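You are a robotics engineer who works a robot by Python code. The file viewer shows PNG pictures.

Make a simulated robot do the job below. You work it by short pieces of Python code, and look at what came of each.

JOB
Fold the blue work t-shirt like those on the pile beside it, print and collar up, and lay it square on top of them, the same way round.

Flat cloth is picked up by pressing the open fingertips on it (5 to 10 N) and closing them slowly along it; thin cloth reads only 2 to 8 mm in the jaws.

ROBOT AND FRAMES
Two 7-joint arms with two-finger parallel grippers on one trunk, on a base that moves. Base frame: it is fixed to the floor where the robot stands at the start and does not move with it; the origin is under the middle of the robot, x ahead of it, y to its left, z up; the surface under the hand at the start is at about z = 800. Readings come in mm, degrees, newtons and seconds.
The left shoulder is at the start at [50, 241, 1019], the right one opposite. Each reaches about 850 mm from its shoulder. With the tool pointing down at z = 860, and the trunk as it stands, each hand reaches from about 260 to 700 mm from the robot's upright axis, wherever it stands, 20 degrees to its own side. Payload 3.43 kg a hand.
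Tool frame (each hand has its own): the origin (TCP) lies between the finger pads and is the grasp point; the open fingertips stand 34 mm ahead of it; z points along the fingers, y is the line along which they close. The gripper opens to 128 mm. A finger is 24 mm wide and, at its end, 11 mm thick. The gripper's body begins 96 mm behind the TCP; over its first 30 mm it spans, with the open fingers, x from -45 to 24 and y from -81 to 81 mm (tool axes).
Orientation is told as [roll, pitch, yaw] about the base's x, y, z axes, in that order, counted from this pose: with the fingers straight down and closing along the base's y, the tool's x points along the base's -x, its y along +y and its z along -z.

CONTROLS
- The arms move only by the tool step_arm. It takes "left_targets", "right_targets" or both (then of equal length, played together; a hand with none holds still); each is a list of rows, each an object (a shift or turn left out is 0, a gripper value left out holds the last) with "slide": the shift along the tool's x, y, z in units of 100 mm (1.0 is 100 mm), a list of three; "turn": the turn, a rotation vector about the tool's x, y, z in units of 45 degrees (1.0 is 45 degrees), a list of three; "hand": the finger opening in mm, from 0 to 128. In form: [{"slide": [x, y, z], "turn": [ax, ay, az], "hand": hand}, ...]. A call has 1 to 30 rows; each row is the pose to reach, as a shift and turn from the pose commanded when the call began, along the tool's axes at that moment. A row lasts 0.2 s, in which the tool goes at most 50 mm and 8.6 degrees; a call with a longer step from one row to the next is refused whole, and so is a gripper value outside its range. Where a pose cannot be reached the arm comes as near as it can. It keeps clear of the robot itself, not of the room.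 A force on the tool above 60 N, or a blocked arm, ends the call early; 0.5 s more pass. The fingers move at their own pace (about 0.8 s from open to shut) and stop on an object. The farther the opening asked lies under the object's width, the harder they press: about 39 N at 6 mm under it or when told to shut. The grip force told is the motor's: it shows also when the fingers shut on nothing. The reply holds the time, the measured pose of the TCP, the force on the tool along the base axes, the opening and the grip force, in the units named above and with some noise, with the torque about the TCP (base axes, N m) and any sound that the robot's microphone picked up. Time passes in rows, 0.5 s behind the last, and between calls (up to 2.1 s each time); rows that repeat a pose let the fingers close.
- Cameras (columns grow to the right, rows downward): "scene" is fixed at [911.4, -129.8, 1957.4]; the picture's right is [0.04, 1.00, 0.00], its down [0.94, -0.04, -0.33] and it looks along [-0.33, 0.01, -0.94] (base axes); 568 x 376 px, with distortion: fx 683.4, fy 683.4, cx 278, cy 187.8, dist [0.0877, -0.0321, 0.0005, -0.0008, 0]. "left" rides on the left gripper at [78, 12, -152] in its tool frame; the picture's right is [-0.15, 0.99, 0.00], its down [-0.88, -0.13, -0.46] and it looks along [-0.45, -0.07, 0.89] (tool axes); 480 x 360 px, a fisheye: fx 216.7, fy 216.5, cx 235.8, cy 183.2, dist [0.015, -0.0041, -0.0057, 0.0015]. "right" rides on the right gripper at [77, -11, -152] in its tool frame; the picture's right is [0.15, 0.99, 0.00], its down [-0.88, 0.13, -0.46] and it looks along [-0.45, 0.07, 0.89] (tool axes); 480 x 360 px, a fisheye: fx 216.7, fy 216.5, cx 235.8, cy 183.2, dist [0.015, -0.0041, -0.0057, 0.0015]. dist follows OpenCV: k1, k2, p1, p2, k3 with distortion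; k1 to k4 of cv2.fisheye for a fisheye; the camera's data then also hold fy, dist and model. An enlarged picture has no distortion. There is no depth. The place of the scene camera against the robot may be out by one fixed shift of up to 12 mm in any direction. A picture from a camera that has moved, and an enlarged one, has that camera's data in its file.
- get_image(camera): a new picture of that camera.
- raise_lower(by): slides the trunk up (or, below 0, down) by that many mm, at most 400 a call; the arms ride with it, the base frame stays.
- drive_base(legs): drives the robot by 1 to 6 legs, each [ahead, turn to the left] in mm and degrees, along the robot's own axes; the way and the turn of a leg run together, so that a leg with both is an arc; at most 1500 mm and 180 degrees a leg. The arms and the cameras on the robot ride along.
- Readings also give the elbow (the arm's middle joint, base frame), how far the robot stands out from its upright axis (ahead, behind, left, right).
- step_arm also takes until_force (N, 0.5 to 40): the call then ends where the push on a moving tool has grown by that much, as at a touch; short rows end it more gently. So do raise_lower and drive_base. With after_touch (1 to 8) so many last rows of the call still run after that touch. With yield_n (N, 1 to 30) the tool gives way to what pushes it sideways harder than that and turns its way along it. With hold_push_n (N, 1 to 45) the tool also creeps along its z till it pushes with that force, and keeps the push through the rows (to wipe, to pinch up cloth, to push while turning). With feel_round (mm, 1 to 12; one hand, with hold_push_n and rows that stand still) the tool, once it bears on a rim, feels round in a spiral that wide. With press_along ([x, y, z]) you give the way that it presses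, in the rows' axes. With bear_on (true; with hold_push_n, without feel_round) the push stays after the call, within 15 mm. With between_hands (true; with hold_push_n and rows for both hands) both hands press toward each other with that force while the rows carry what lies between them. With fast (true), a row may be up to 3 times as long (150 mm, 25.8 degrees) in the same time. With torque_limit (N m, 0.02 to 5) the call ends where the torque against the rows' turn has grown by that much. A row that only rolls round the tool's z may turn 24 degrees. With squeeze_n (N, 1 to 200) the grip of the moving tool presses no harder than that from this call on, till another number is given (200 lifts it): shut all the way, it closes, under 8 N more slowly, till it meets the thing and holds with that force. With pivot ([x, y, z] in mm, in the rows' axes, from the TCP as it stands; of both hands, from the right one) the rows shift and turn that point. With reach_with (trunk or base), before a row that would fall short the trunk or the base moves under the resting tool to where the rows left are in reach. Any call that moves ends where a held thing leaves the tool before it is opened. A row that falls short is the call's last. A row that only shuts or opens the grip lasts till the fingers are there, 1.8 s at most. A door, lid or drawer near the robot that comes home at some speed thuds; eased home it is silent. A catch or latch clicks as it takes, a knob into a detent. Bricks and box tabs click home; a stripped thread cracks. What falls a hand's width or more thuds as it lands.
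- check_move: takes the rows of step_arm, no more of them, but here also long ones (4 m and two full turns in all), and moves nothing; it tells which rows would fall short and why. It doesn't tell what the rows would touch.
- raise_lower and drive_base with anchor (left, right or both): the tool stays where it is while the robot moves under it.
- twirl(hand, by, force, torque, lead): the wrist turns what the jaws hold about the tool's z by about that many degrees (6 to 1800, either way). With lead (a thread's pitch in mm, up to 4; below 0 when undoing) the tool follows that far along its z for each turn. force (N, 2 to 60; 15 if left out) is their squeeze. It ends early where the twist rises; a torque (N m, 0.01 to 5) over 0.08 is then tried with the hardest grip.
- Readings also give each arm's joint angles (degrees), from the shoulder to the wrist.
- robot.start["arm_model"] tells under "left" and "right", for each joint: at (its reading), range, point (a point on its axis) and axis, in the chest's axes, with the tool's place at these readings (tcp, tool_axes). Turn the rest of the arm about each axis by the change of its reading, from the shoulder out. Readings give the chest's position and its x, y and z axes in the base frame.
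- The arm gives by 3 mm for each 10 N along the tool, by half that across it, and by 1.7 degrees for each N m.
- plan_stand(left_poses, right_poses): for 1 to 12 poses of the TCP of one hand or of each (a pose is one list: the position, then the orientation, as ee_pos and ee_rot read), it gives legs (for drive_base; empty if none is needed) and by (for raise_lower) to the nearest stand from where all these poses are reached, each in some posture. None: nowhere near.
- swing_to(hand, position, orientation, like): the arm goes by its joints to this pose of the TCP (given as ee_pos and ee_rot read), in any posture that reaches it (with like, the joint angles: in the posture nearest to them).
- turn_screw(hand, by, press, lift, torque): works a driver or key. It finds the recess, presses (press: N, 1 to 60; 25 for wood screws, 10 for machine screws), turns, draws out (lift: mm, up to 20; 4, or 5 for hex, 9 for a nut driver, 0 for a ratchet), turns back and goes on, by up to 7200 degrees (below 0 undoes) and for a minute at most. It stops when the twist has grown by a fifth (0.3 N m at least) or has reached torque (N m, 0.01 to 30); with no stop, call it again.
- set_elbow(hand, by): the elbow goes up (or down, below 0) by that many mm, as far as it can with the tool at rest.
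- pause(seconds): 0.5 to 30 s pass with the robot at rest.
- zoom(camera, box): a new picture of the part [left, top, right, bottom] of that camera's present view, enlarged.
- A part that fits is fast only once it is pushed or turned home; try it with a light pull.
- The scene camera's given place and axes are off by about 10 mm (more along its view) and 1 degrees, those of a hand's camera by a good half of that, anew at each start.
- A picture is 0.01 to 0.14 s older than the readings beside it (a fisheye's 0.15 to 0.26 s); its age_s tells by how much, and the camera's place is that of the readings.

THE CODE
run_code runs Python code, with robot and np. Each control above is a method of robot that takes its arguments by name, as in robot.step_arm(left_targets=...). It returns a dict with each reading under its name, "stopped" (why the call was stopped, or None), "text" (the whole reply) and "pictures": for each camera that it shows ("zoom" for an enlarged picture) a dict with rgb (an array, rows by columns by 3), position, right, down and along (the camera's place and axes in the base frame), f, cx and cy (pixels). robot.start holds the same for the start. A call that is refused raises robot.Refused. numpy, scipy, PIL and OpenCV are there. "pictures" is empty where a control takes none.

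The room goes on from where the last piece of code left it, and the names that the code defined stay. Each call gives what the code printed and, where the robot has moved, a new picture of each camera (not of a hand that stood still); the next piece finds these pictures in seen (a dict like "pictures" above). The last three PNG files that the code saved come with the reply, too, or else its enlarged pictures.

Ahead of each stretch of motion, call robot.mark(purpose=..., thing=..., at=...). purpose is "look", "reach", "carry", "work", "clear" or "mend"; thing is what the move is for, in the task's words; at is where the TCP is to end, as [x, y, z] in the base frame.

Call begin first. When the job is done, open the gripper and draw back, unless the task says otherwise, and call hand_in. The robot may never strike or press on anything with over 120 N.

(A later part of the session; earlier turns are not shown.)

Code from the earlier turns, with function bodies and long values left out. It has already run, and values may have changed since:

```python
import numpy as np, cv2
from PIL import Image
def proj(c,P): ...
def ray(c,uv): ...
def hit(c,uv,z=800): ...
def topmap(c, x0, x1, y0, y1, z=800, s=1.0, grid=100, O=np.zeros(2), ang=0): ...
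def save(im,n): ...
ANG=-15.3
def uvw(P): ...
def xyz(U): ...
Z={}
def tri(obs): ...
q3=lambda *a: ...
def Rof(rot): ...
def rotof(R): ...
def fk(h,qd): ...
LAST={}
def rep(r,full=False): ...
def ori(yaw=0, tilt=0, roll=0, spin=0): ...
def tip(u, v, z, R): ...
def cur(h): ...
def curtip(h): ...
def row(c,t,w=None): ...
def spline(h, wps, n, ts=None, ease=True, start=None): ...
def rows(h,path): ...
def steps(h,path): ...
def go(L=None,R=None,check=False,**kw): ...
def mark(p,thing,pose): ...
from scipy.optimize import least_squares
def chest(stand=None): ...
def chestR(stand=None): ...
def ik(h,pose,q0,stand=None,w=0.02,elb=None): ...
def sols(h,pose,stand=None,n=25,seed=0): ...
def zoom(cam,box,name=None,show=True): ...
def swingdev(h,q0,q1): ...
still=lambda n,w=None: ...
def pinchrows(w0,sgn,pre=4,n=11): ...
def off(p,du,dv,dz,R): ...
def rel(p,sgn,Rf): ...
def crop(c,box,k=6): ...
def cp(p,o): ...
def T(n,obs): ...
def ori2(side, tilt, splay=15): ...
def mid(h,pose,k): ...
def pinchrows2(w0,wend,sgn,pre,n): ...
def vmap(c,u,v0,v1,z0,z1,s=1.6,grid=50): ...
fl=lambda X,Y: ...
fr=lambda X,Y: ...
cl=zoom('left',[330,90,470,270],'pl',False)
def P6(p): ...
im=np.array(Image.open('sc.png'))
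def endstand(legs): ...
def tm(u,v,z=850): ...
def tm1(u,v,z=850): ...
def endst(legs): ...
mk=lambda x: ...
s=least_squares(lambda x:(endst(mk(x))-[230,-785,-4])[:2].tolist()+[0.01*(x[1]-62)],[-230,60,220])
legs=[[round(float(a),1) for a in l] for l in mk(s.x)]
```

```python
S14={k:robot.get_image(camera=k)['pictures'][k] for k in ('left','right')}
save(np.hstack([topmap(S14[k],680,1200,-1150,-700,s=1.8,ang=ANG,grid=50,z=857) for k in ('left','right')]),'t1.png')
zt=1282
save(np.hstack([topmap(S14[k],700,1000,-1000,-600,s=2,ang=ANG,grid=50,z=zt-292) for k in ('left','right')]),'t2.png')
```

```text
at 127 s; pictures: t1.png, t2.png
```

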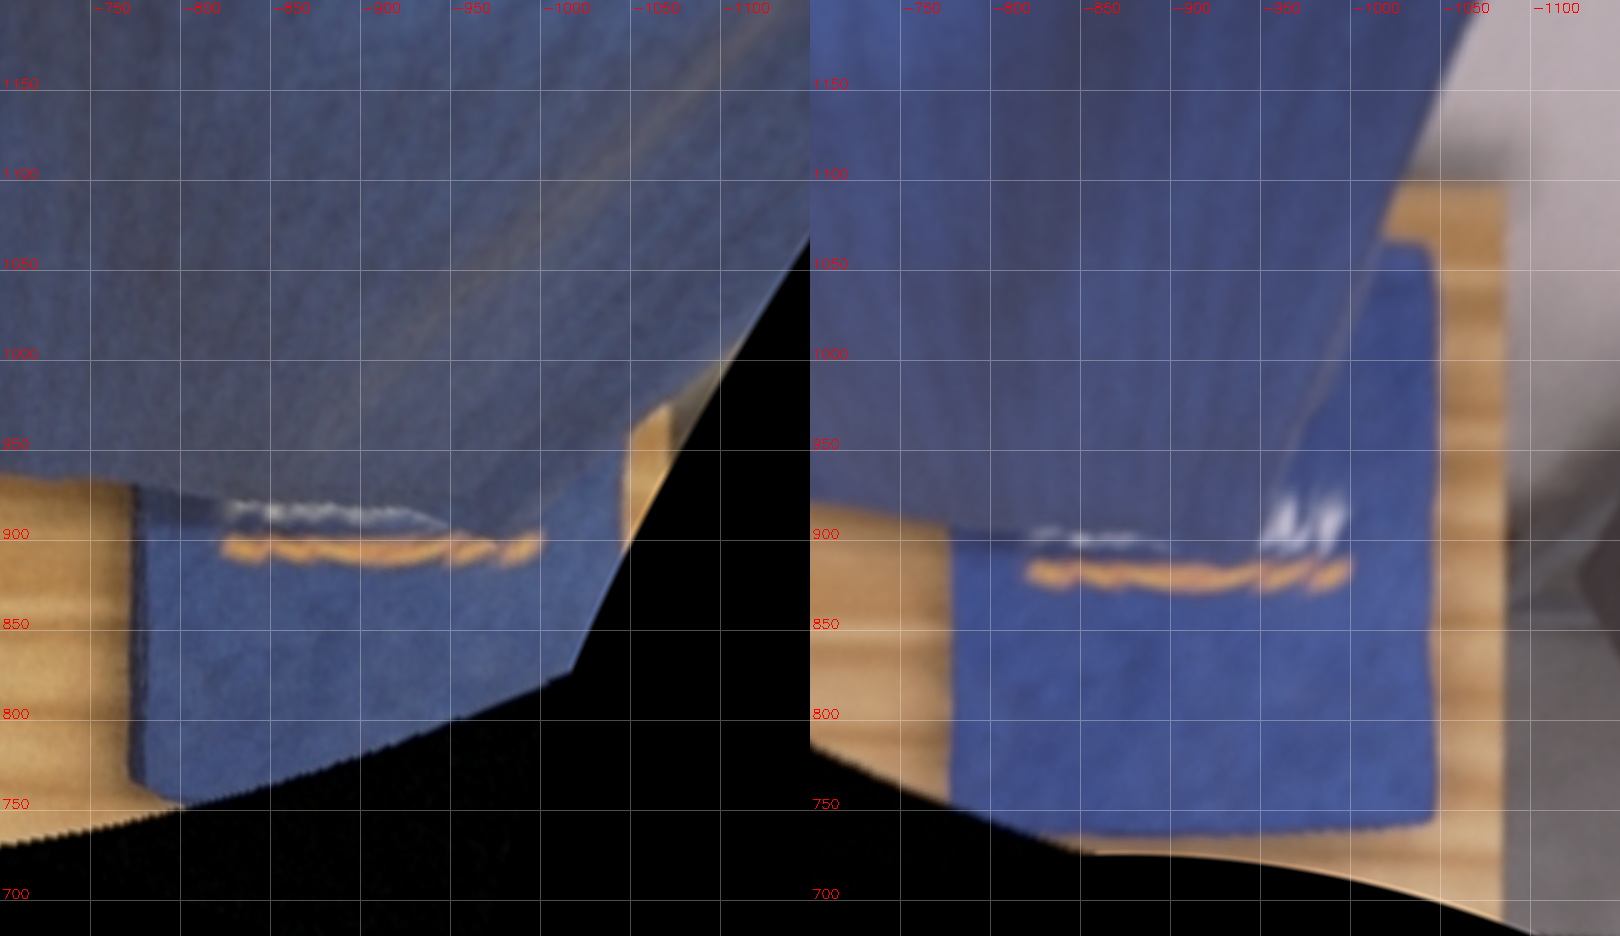

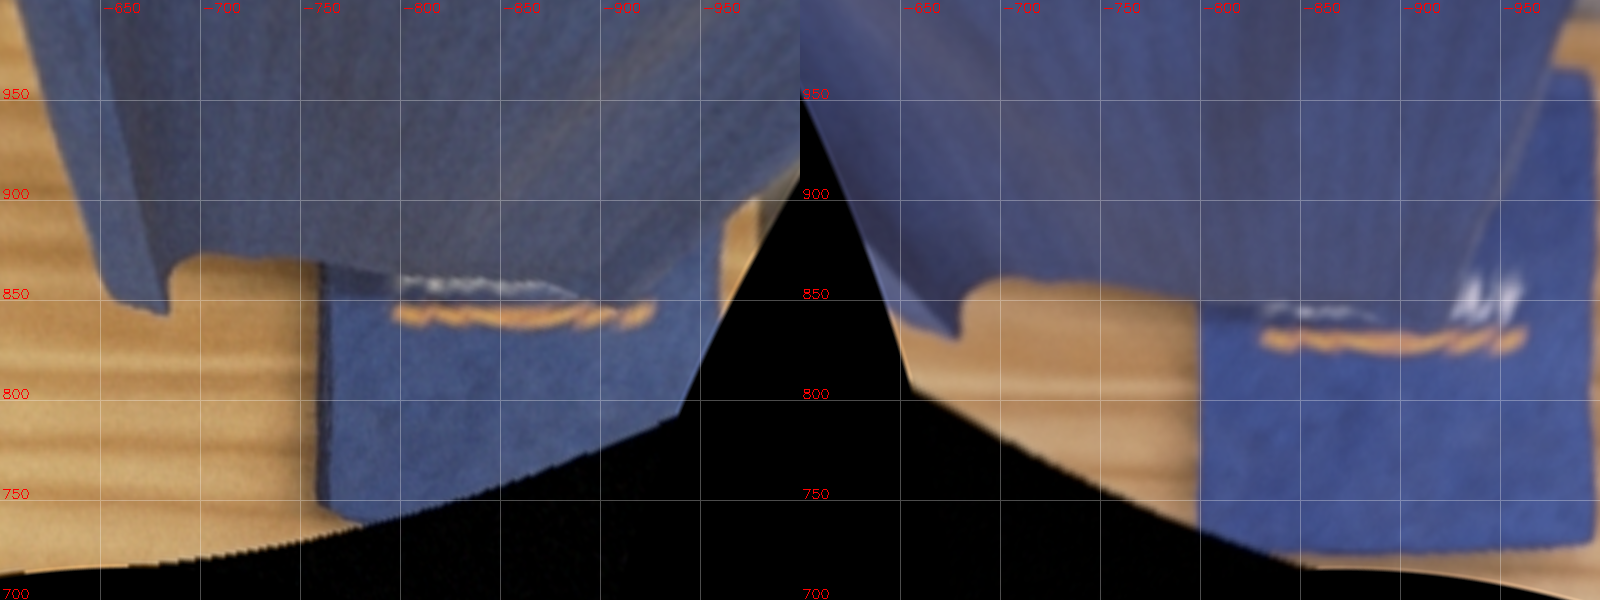

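```python
vL,vR=-818,-1010
def both(wp,n,**k):
    L=spline('left',[(tip(u,vL+dv,z,ori2('left',t)),0) for u,dv,z,t in wp],n,**k); R_=spline('right',[(tip(u,vR+dv,z,ori2('right',t)),0) for u,dv,z,t in wp],n,**k)
    return [(p,0) for p,w in L],[(p,0) for p,w in R_]
L,R_=both([(1040,22,1248,74),(1100,1,1208,78),(1106,0,1162,78)],19)
r=go(L,R_,check=True)
if r['text'].startswith('every'):
    mark('carry',"folded blue work t-shirt, onto the pile",R_[-1][0]); go(L,R_)
print(curtip('left'),curtip('right'))
```

```text
L step (np.float64(22.3), np.float64(1.3))
R step (np.float64(23.0), np.float64(1.4))
every row is in reach
L step (np.float64(22.3), np.float64(1.3))
R step (np.float64(23.0), np.float64(1.4))
t 131.7 stopped: None
  left uvw [1073.7 -808.9 1168. ] rot [-78.3, 3.2, 59.8] F [0.3, -0.5, 0.7] w 6.8 24.1 q [107.6, -3.0, -124.4, 34.1, -115.5, 19.8, -20.0] elb [ 593. -594. 1221.]
  right uvw [ 1073.8 -1019.   1168.2] rot [78.6, 3.3, -90.7] F [-1.6, -1.9, -0.3] w 7.2 15.2 q [91.3, 20.5, -71.0, 39.3, -101.9, 24.5, -89.2] elb [  562. -1133.  1152.]
  base [ 232.3 -780.1] -3.1 chest z 1138.6
  >> ["left joints allow a turn about the tool's z of: [160.0, -230.0]", "right joints allow a turn about the tool's z of: [290.0, -80.0]", 'stops so far: 1']
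[1105.8 -817.9 1161.1] [ 1106.  -1010.2  1161.5]
at 132 s; pictures: scene, right, left
```

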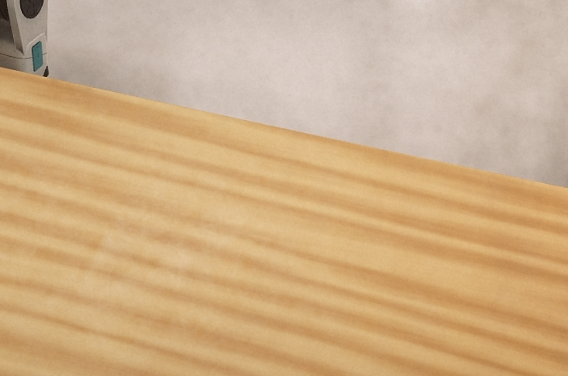

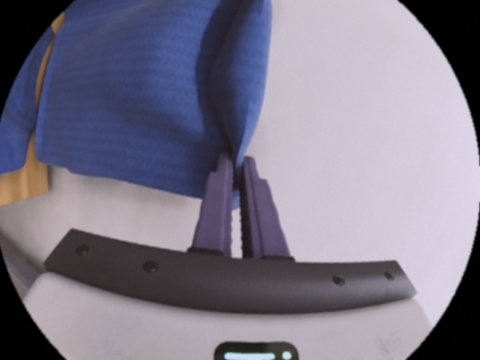

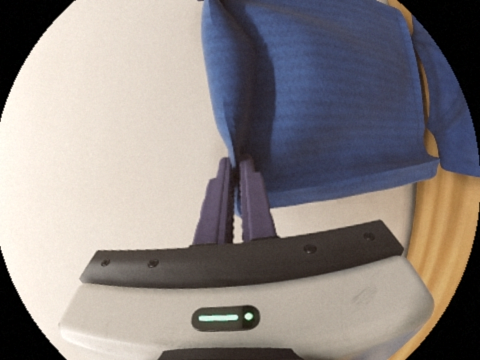

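```python
S15={k:robot.get_image(camera=k)['pictures'][k] for k in ('left','right')}
save(np.hstack([topmap(S15[k],950,1250,-1120,-710,s=2,ang=ANG,grid=50,z=860) for k in ('left','right')]),'t1.png')
cl=zoom('left',[200,0,430,230],'hl',False); cr=zoom('right',[50,0,280,230],'hr',False)
save(np.hstack([cv2.resize(np.rot90(cl['rgb'],-1).copy(),None,fx=1.8,fy=1.8),cv2.resize(np.rot90(cr['rgb'],1).copy(),None,fx=1.8,fy=1.8)]),'t2.png')
```

```text
0.90 times; it has an f, cx and cy of its own
0.91 times; it has an f, cx and cy of its own
at 133 s; pictures: t1.png, t2.png
```

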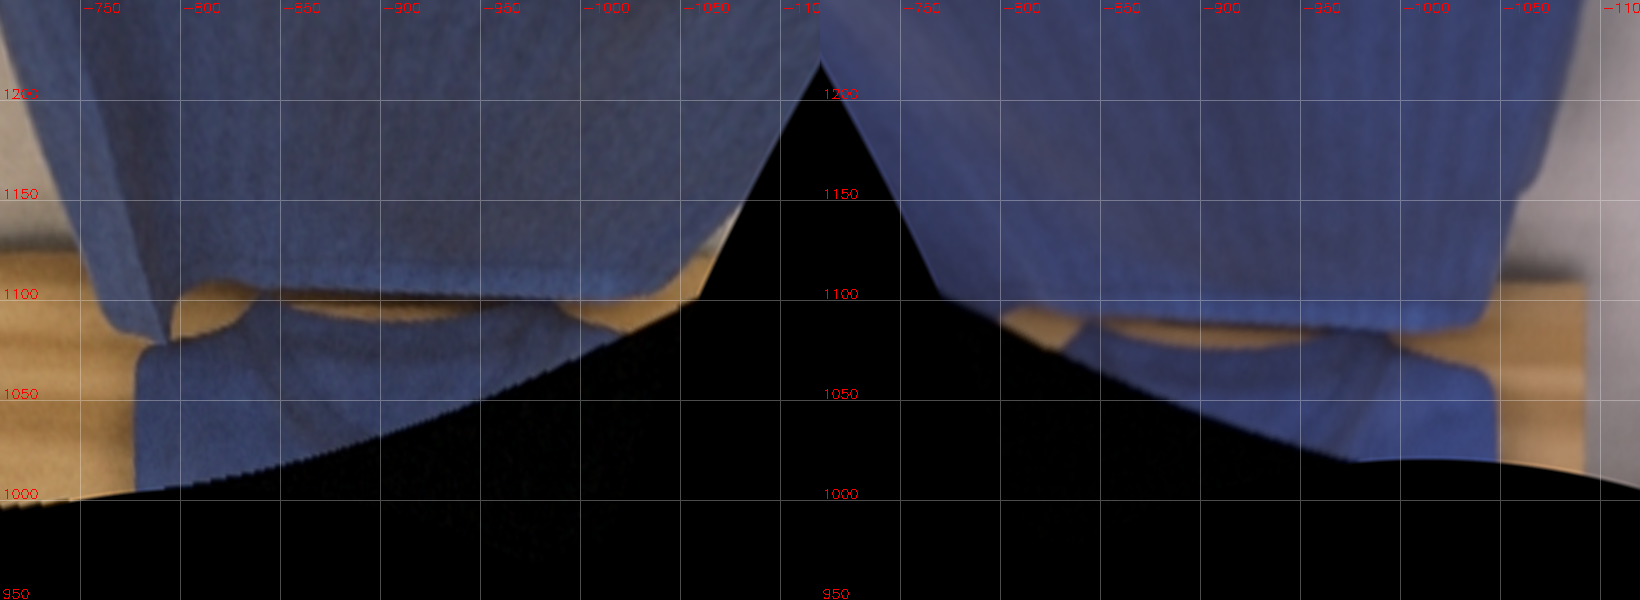

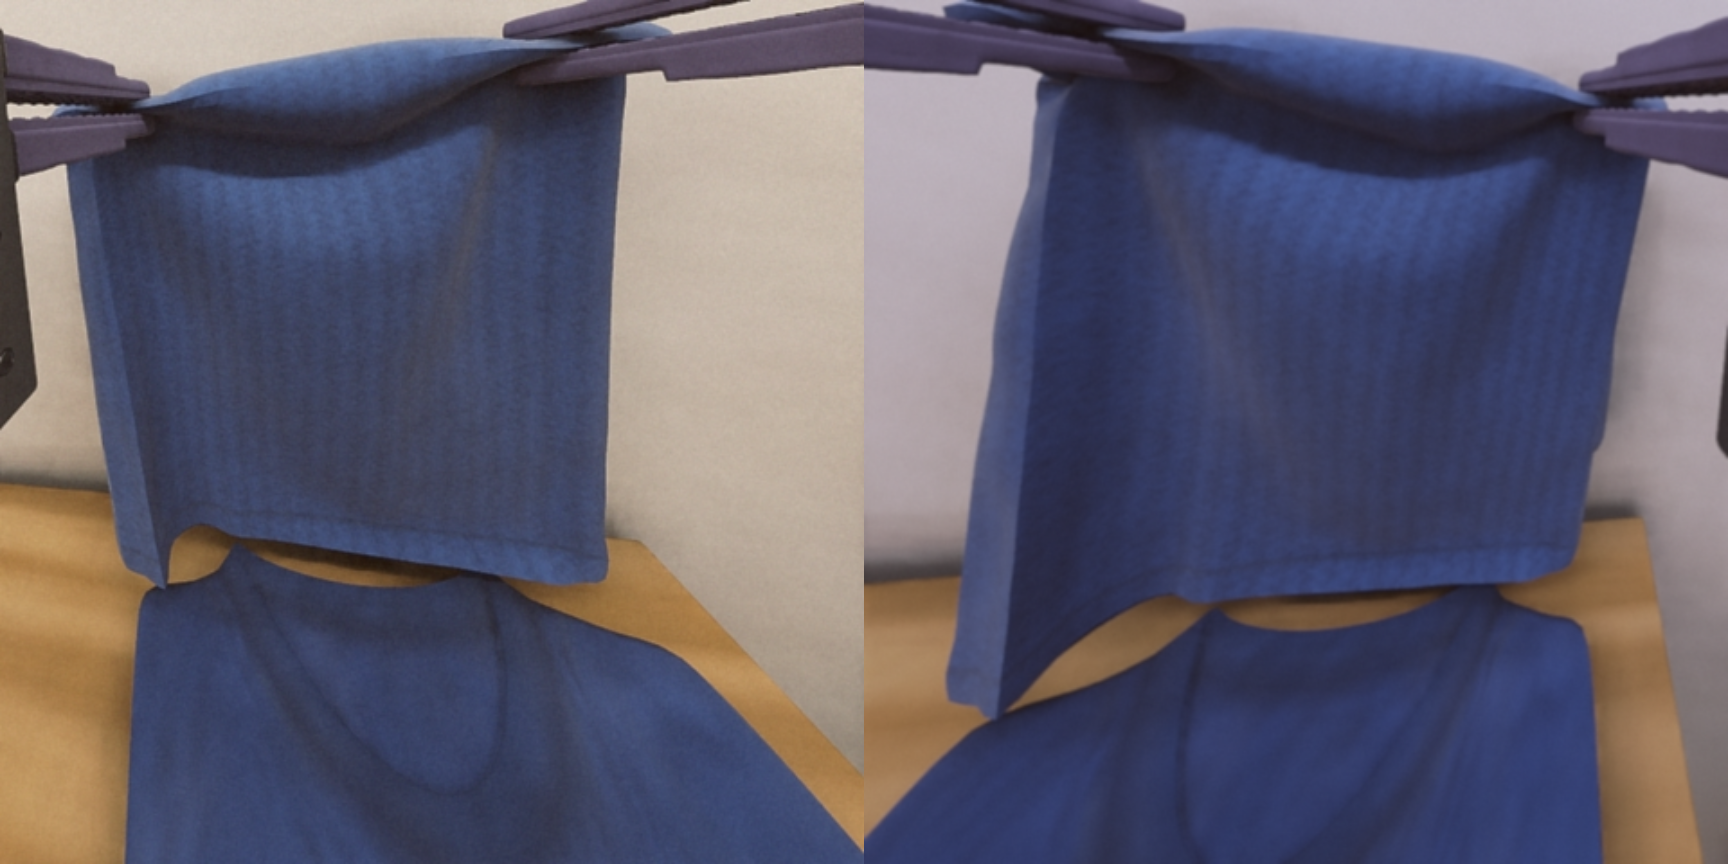

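```python
L,R_=both([(1082,-3,1165,77),(1052,-5,1156,75),(1008,-5,1120,69),(925,-4,1033,56),(842,-2,938,42),(797,0,893,35)],26)
r=go(L,R_,check=True)
if r['text'].startswith('every'):
    mark('carry',"folded blue work t-shirt, onto the pile",R_[-1][0]); go(L,R_)
print(curtip('left'),curtip('right'))
```

```text
L step (np.float64(19.5), np.float64(2.3))
R step (np.float64(19.5), np.float64(2.3))
every row is in reach
L step (np.float64(19.5), np.float64(2.3))
R step (np.float64(19.5), np.float64(2.3))
t 138.3 stopped: None
  left uvw [ 778.8 -809.9  919.9] rot [-35.8, 12.2, 66.1] F [1.1, 0.3, 1.1] w 6.8 23.6 q [112.9, 16.0, -122.4, 103.8, -115.8, 46.7, 12.1] elb [ 584. -490. 1246.]
  right uvw [  777.3 -1020.1   921.3] rot [35.8, 12.1, -96.7] F [1.1, -1.4, 1.7] w 7.2 15.1 q [80.0, 58.8, -83.2, 110.3, -112.2, 56.0, -41.7] elb [  431. -1290.  1110.]
  base [ 232.3 -780.1] -3.1 chest z 1138.0
  >> ["left joints allow a turn about the tool's z of: [200.0, -210.0]", "right joints allow a turn about the tool's z of: [220.0, -130.0]", 'stops so far: 1']
[ 797.6 -818.6  892.9] [  796.1 -1011.4   894.3]
at 138 s; pictures: scene, right, left
```

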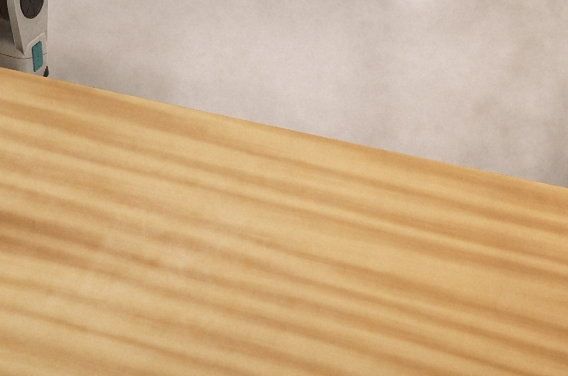

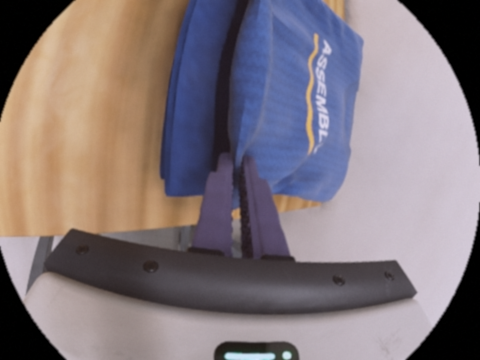

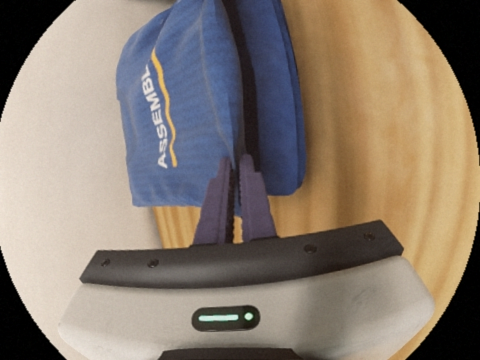

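```python
S16={k:robot.get_image(camera=k)['pictures'][k] for k in ('left','right')}
save(np.hstack([topmap(S16[k],680,1200,-1130,-700,s=1.9,ang=ANG,grid=50,z=857) for k in ('left','right')]),'t1.png')
cl=zoom('left',[95,0,325,230],'hl',False); cr=zoom('right',[150,0,380,230],'hr',False)
save(np.hstack([cv2.resize(np.rot90(cl['rgb'],-1).copy(),None,fx=1.8,fy=1.8),cv2.resize(np.rot90(cr['rgb'],1).copy(),None,fx=1.8,fy=1.8)]),'t2.png')
```

```text
1.32 times; it has an f, cx and cy of its own
1.31 times; it has an f, cx and cy of its own
at 138 s; pictures: t1.png, t2.png
```

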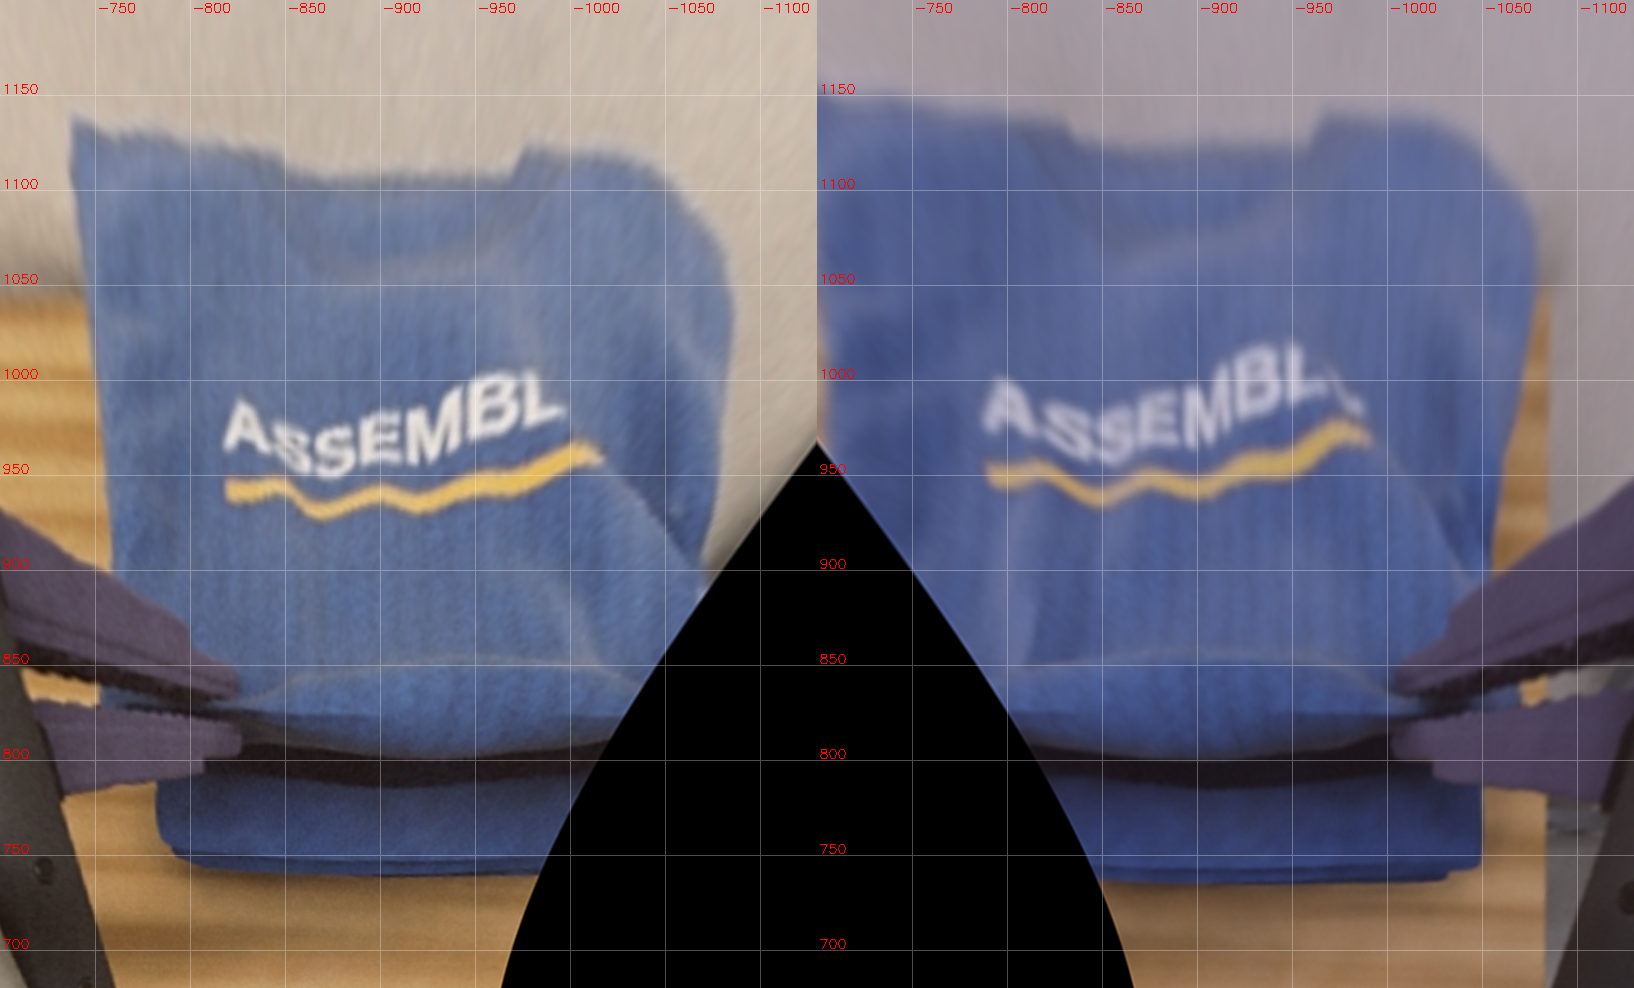

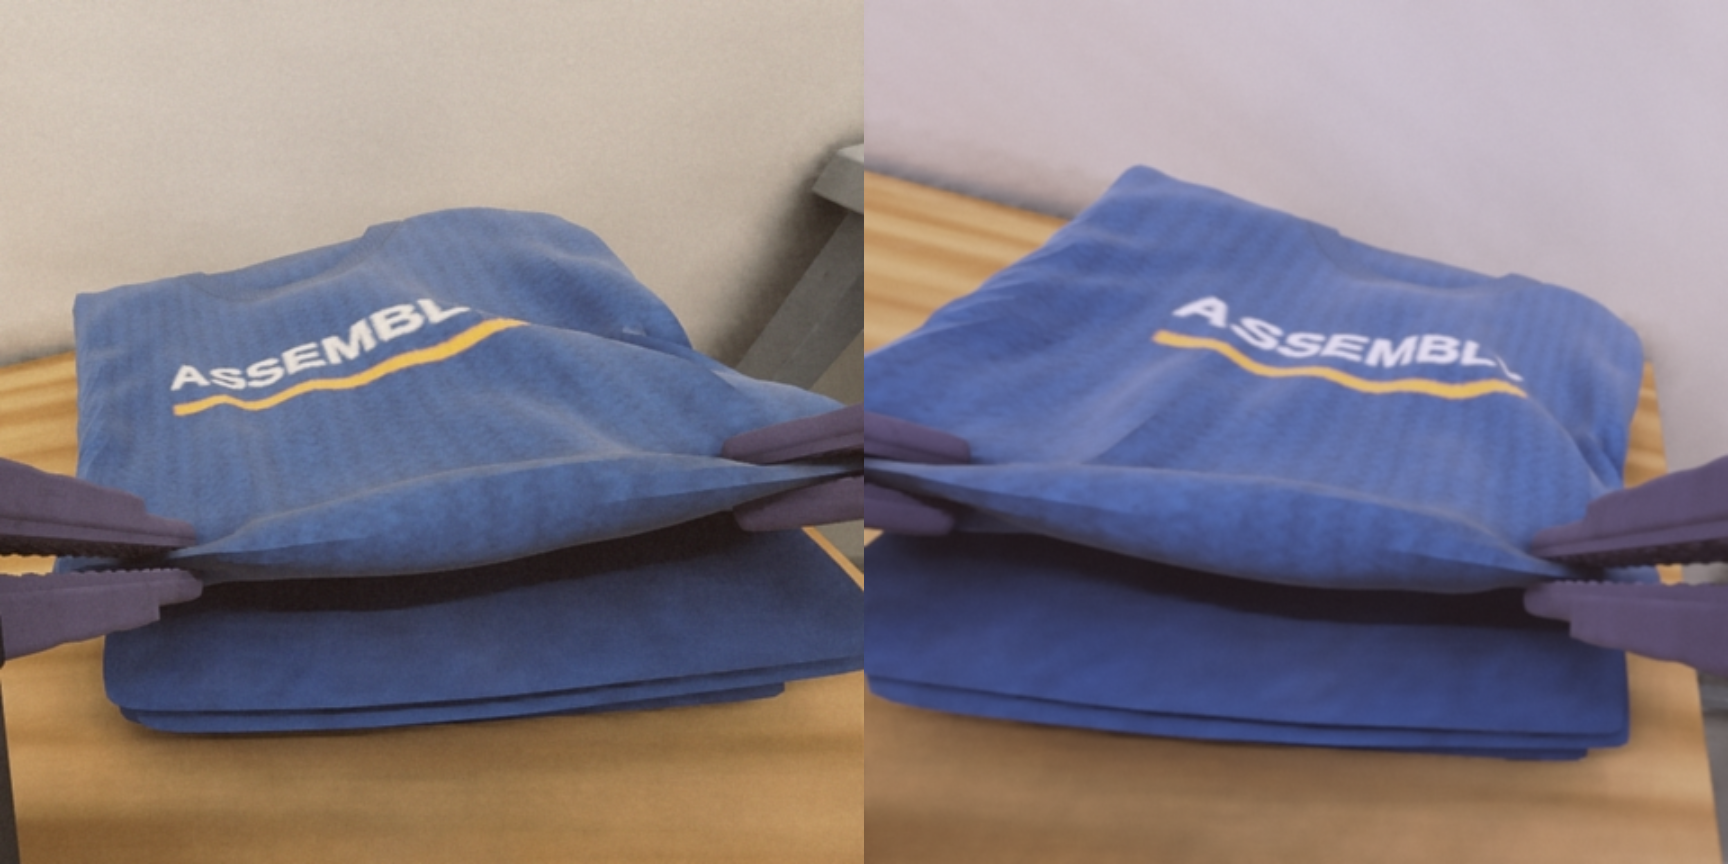

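```python
T('bar left',[(cl,fl(175,410)),(cr,fr(1154,337))])
T('bar right',[(cl,fl(526,323)),(cr,fr(1526,394))])
T('left shoulder corner',[(cl,fl(77,295)),(cr,fr(1135,166))])
T('collar L',[(cl,fl(203,273)),(cr,fr(1337,230))])
T('collar R',[(cl,fl(368,227)),(cr,fr(1503,275))])
T('pile low right corner',[(cl,fl(785,693)),(cr,fr(1586,756))])
T('left upper fingertip',[(cl,fl(193,533)),(cr,fr(969,448))])
T('right upper fingertip',[(cl,fl(722,449)),(cr,fr(1534,545))])
for h in ('left','right'):
    p,R=cur(h); s=-1 if h=='left' else 1
    print(h,uvw(p+R@np.array([12,s*9,34])))
```

```text
bar left [ 901. -823.  888.] [1.8, 1.8]
bar right [ 914. -991.  890.] [3.6, 3.6]
left shoulder corner [1027. -764.  905.] [3.1, 3.1]
collar L [1084. -848.  874.] [4.1, 4.1]
collar R [1082. -964.  876.] [2.5, 2.5]
pile low right corner [  759. -1046.   800.] [1.4, 1.4]
left upper fingertip [ 796. -830.  911.] [1.9, 1.9]
right upper fingertip [  806. -1001.   898.] [0.0, 0.0]
left [[ 803.2 -830.2  900.6]]
right [[ 801.8 -999.8  902. ]]
at 138 s; pictures: none, as the robot has not moved
```

```python
L,R_=both([(771,-2,874,32)],5)
mark('carry',"folded blue work t-shirt, onto the pile",R_[-1][0]); go(L,R_)
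seq=[(-3,3,16),(-8,7,26),(-14,11,38),(-20,15,48),(-28,22,54),(-38,36,58),(-46,60,60),(-50,92,60),(-50,128,60),(-46,162,60),(-40,190,60),(-36,205,60)]
L=[(tip(771+du,vL-2+0.12*max(0,dz-22),874+dz,ori2('left',32)),w) for du,dz,w in seq]
R_=[(tip(771+du,vR-2-0.12*max(0,dz-22),874+dz,ori2('right',32)),w) for du,dz,w in seq]
r=go(L,R_,check=True)
mark('clear',"folded blue work t-shirt",R_[-1][0]); go(L,R_)
```

```text
L step (np.float64(7.8), np.float64(0.7))
R step (np.float64(7.8), np.float64(0.7))
t 139.8 stopped: None
  left uvw [ 754.9 -811.4  903.9] rot [-33.4, 12.4, 66.7] F [3.6, -1.7, 4.6] w 7.2 24.4 q [112.3, 15.4, -123.1, 106.7, -116.5, 47.3, 15.6] elb [ 585. -494. 1244.]
  right uvw [  754.5 -1020.3   903.1] rot [33.4, 12.6, -97.0] F [1.9, -0.9, 3.1] w 7.6 16.6 q [78.2, 60.8, -83.9, 113.2, -112.4, 56.0, -40.6] elb [  421. -1295.  1106.]
  base [ 232.4 -780. ] -3.1 chest z 1138.9
  >> ["left joints allow a turn about the tool's z of: [210.0, -210.0]", "right joints allow a turn about the tool's z of: [220.0, -130.0]", 'stops so far: 1']
L step (np.float64(36.3), np.float64(0.6))
R step (np.float64(36.3), np.float64(0.5))
every row is in reach
L step (np.float64(36.3), np.float64(0.6))
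R step (np.float64(36.3), np.float64(0.5))
t 142.7 stopped: None
  left uvw [ 716.9 -788.3 1105.1] rot [-32.7, 12.9, 66.4] F [-1.2, -0.4, 0.8] w 60.4 0.0 q [132.3, 26.1, -107.0, 109.4, -83.4, 61.8, -6.7] elb [ 520. -436. 1328.]
  right uvw [  718.9 -1043.   1106. ] rot [32.4, 12.7, -97.1] F [-0.6, -1.1, 0.7] w 58.1 0.1 q [99.7, 62.6, -70.5, 111.8, -87.1, 81.8, -46.2] elb [  411. -1301.  1173.]
  base [ 232.3 -780.1] -3.1 chest z 1139.6
  >> ["left joints allow a turn about the tool's z of: [160.0, -210.0]", "right joints allow a turn about the tool's z of: [210.0, -120.0]", 'stops so far: 1']
at 143 s; pictures: scene, right, left
```

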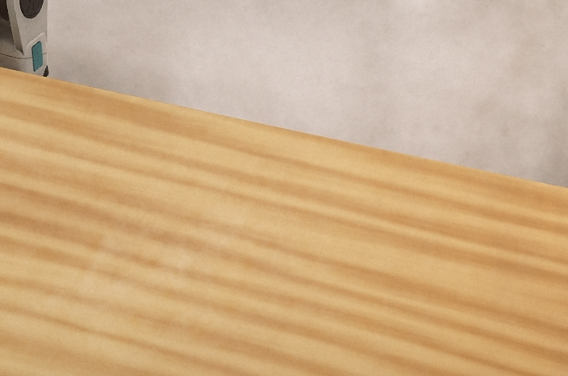

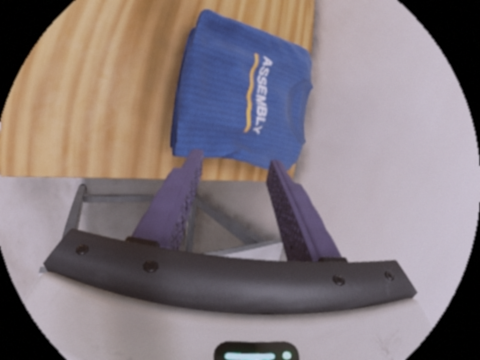

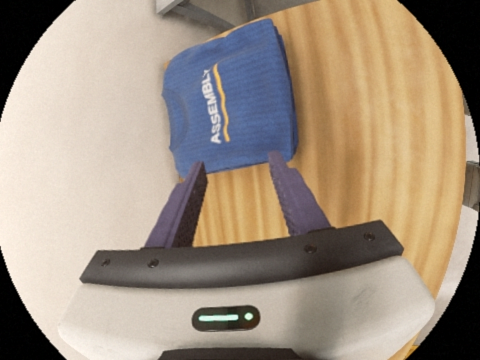

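```python
cl=zoom('left',[150,10,310,180],'hl',False); cr=zoom('right',[160,5,320,180],'hr',False)
save(np.hstack([cv2.resize(np.rot90(cl['rgb'],-1).copy(),None,fx=1.8,fy=1.8),cv2.resize(np.rot90(cr['rgb'],1).copy(),None,fx=1.8,fy=1.8)]),'t2.png')
ims=[]
for c in (cl,cr):
    im=topmap(c,680,1180,-1120,-700,s=1.9,ang=ANG,grid=50,z=880)
    cv2.rectangle(im,(int((-700+778)*1.9),int((1180-1080)*1.9)),(int((-700+1048)*1.9),int((1180-745)*1.9)),(0,255,0),1); ims.append(im)
save(np.hstack(ims),'t1.png')
```

```text
2.04 times; it has an f, cx and cy of its own
1.95 times; it has an f, cx and cy of its own
at 143 s; pictures: t2.png, t1.png
```

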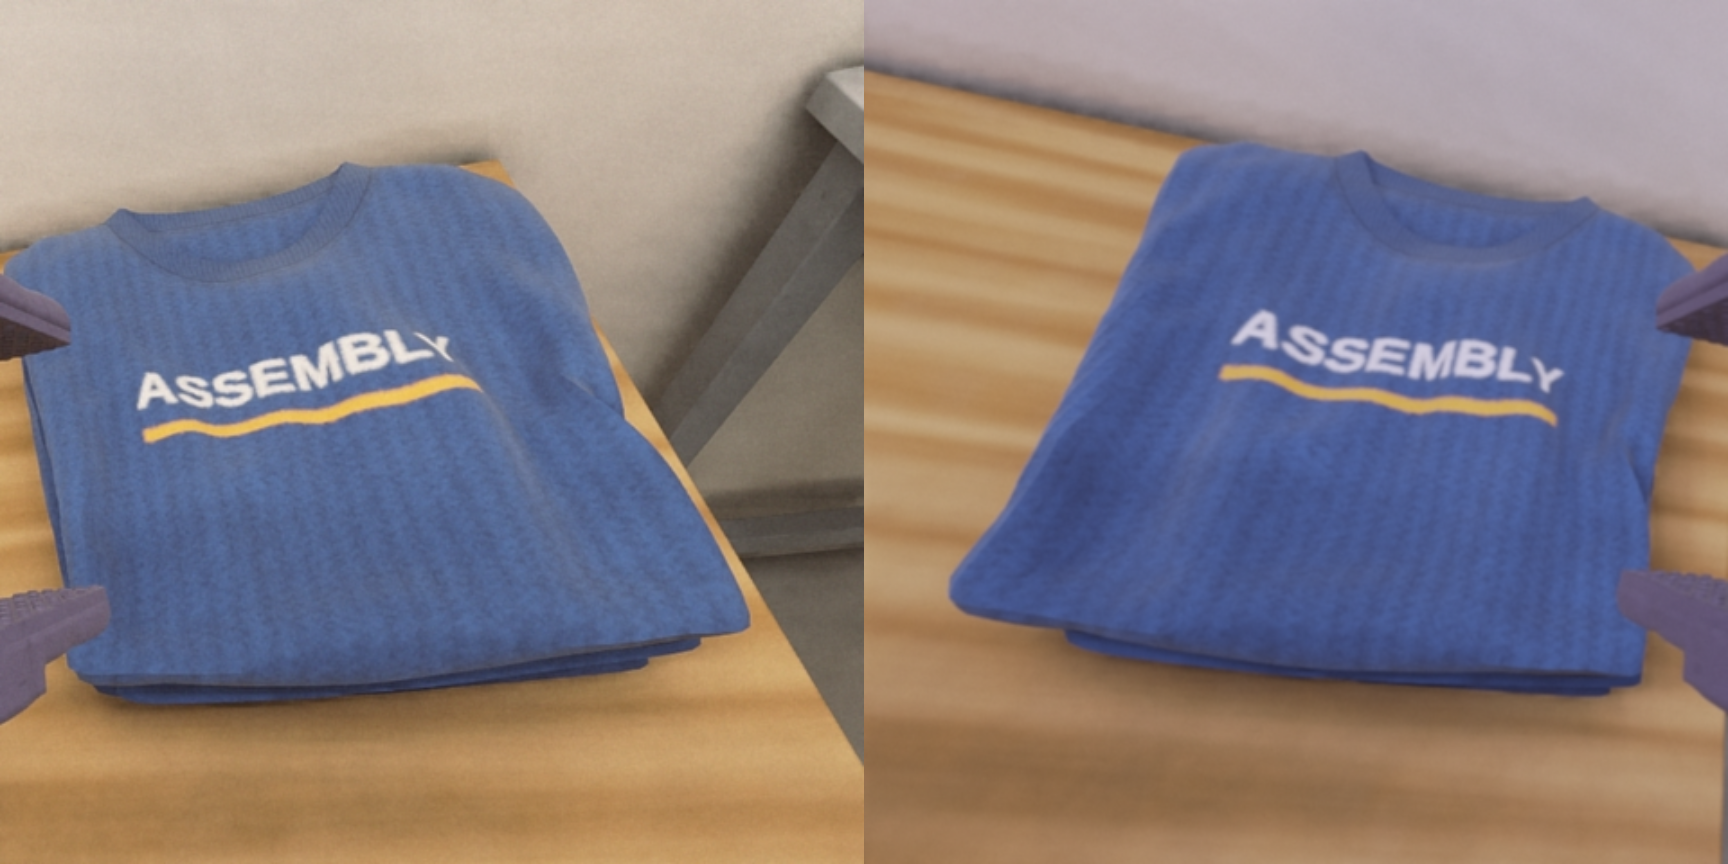

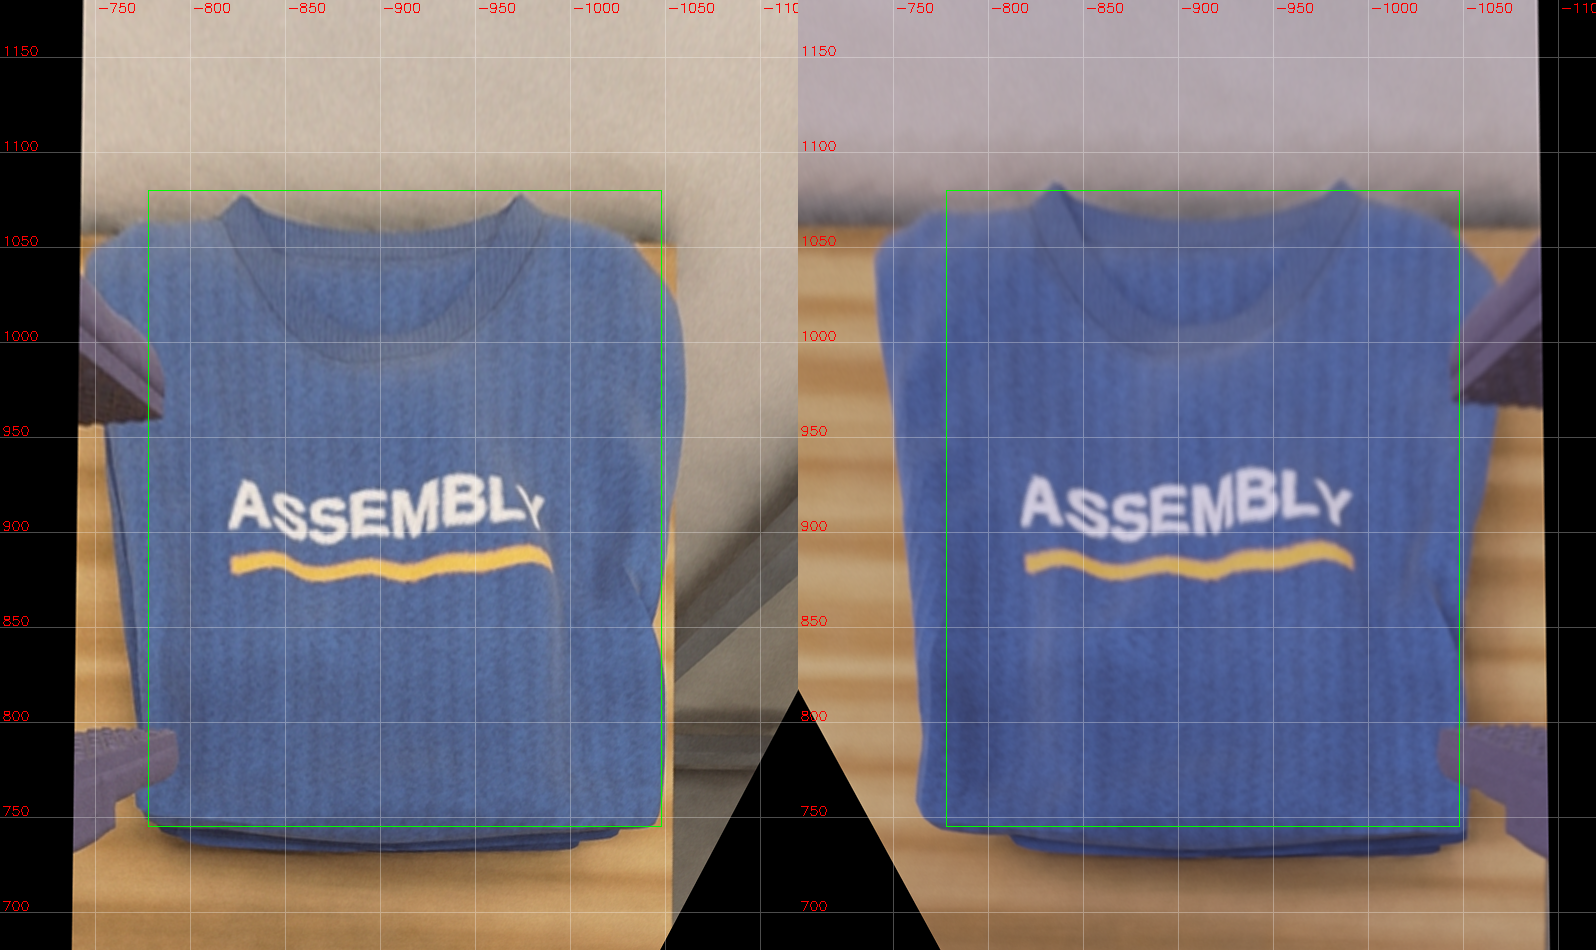

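```python
a=zoom('left',[160,125,300,200],'e1',False); b=zoom('right',[170,125,315,190],'e2',False); c=zoom('right',[180,5,320,100],'e3',False); d=zoom('left',[155,10,295,100],'e4',False)
up=lambda c,k:cv2.resize(np.rot90(c['rgb'],k).copy(),None,fx=1.8,fy=1.8,interpolation=cv2.INTER_CUBIC)
save(np.hstack([up(a,-1),up(b,1)]),'t1.png'); save(np.hstack([up(c,1),up(d,-1)]),'t2.png')
T('bar left',[(cl,fl(145,436)),(cr,fr(1221,373))])
T('bar right',[(cl,fl(480,387)),(cr,fr(1556,421))])
T('collar tip L',[(cl,fl(121,208)),(cr,fr(1362,151))])
T('collar tip R',[(cl,fl(346,162)),(cr,fr(1588,197))])
T('fold corner R',[(cl,fl(747,627)),(cr,fr(1641,676))])
T('fold corner L',[(cl,fl(75,670)),(cr,fr(956,606))])
T('shoulder L',[(cl,fl(45,240)),(cr,fr(1235,146))])
print(uvw(cl['position']),uvw(cr['position']))
```

```text
3.23 times; it has an f, cx and cy of its own
3.11 times; it has an f, cx and cy of its own
2.50 times; it has an f, cx and cy of its own
2.55 times; it has an f, cx and cy of its own
bar left [ 879. -822.  884.] [0.1, 0.1]
bar right [ 885. -992.  877.] [0.8, 0.8]
collar tip L [1101. -829.  863.] [1.8, 1.8]
collar tip R [1113. -986.  854.] [2.5, 2.5]
fold corner R [  750. -1054.   861.] [2.2, 2.2]
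fold corner L [ 746. -777.  892.] [3.2, 3.2]
shoulder L [1040. -777.  897.] [0.5, 0.5]
[[ 618.7 -822.9 1241.2]] [[  621.5 -1007.7  1242.6]]
at 143 s; pictures: t1.png, t2.png
```

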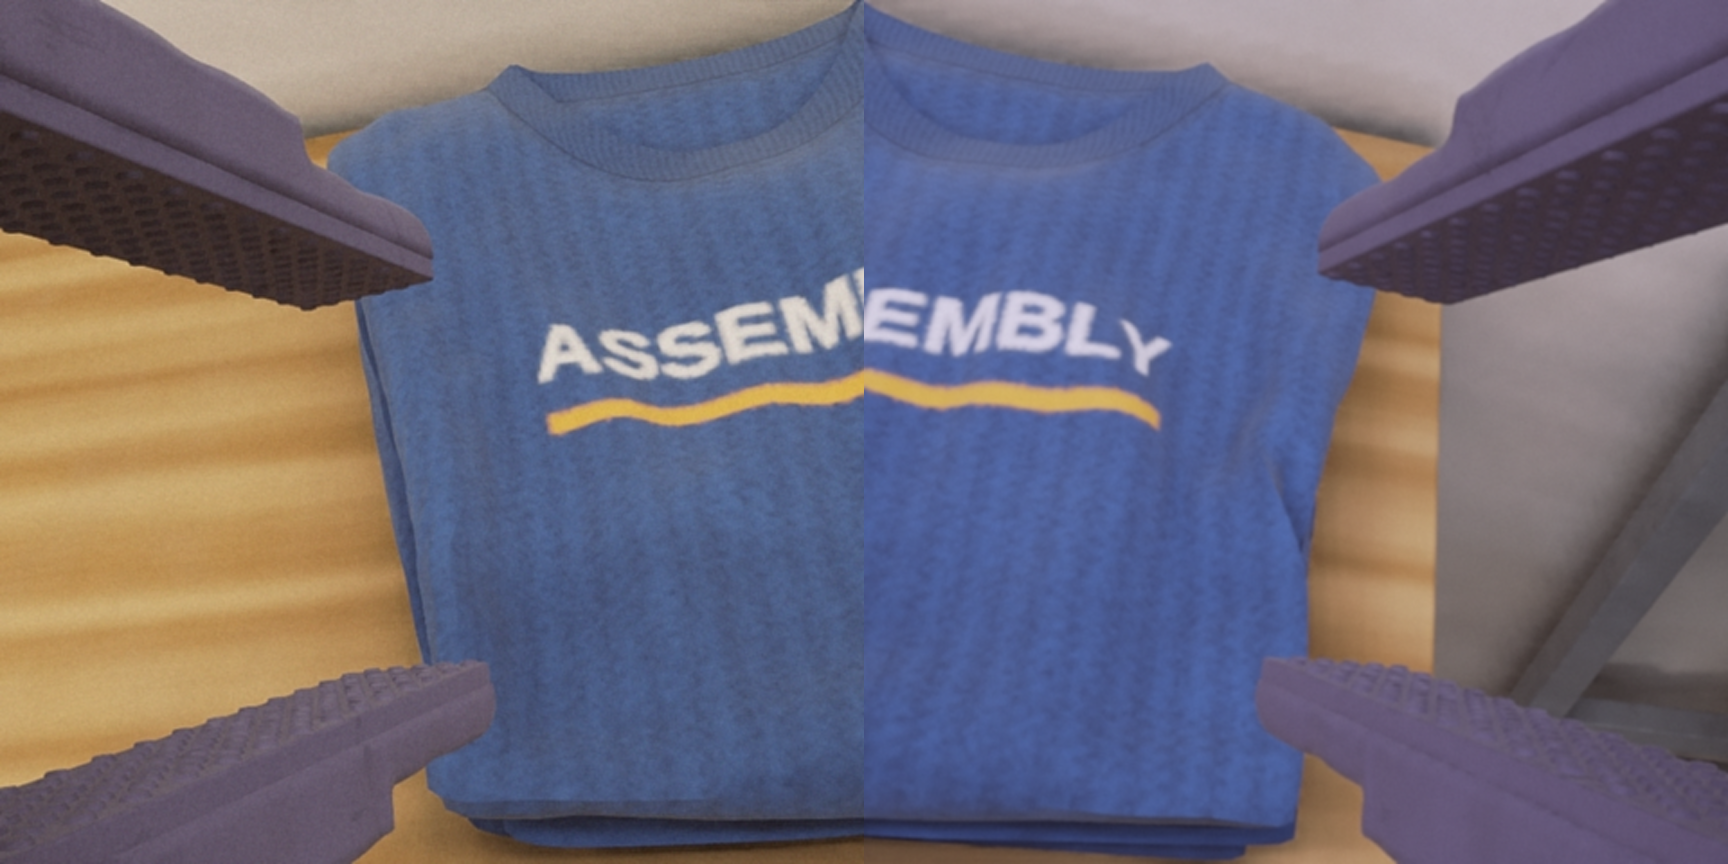

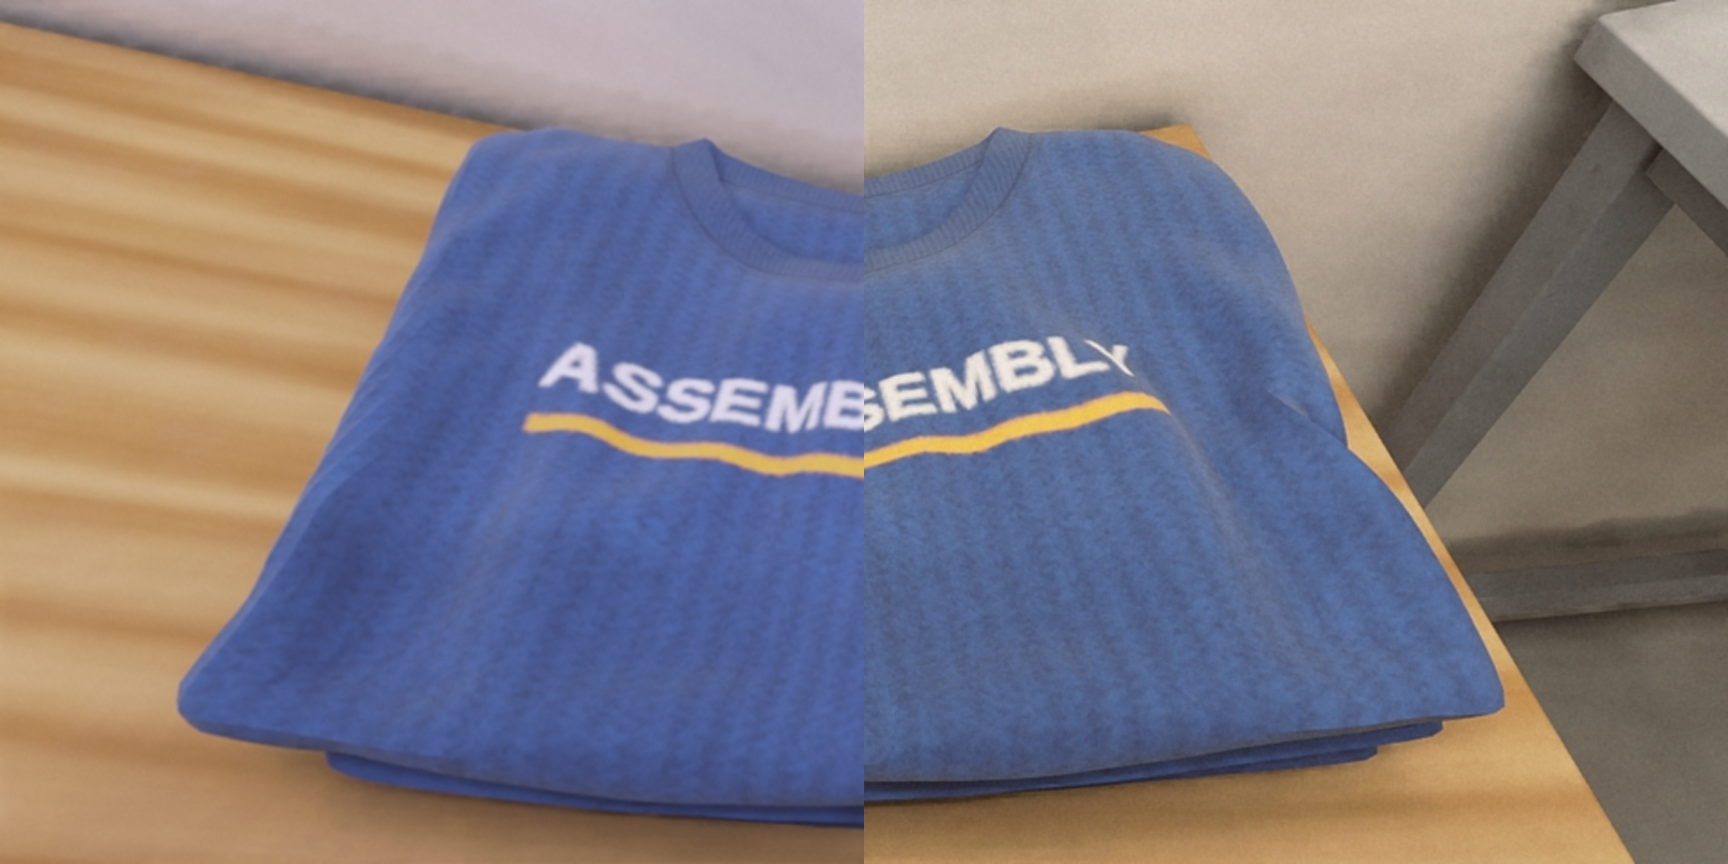

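```python
oL,oR=ori2('left',45,6),ori2('right',45,6)
pL=tip(1036,-718,880,oL); pR=tip(1036,-1099,880,oR)
L=spline('left',[(tip(965,-720,965,oL),14),(pL,6)],14); R_=spline('right',[(tip(965,-1097,965,oR),14),(pR,6)],14)
r=go(L+[(tip(1036,-778,869,oL),6)],R_+[(tip(1036,-1049,869,oR),6)],check=True)
if r['text'].startswith('every'):
    mark('mend',"folded blue work t-shirt, its spread shoulders",pR); go(L,R_)
    S17={k:robot.get_image(camera=k)['pictures'][k] for k in ('left','right')}
    save(np.hstack([topmap(S17[k],780,1180,-1130,-690,s=1.9,ang=ANG,grid=50,z=880) for k in ('left','right')]),'t1.png')
```

```text
L step (np.float64(61.0), np.float64(2.4))
R step (np.float64(51.2), np.float64(2.5))
every row is in reach
L step (np.float64(33.3), np.float64(2.4))
R step (np.float64(33.0), np.float64(2.5))
t 146.5 stopped: None
  left uvw [1011.8 -713.9  903.6] rot [-45.0, 4.1, 70.8] F [-2.4, -0.3, 1.1] w 6.5 0.1 q [95.6, 8.8, -121.7, 48.7, -100.8, 35.8, -31.7] elb [ 607. -531. 1158.]
  right uvw [ 1011.4 -1103.6   903.4] rot [45.0, 4.2, -101.1] F [-1.2, -2.8, 1.2] w 4.9 0.1 q [79.2, 25.5, -77.4, 38.7, -103.1, 42.2, -82.8] elb [  548. -1156.  1088.]
  base [ 232.3 -780.1] -3.1 chest z 1138.0
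  >> ["left joints allow a turn about the tool's z of: [140.0, -210.0]", "right joints allow a turn about the tool's z of: [260.0, -90.0]", 'stops so far: 1']
at 146 s; pictures: scene, right, left, t1.png
```

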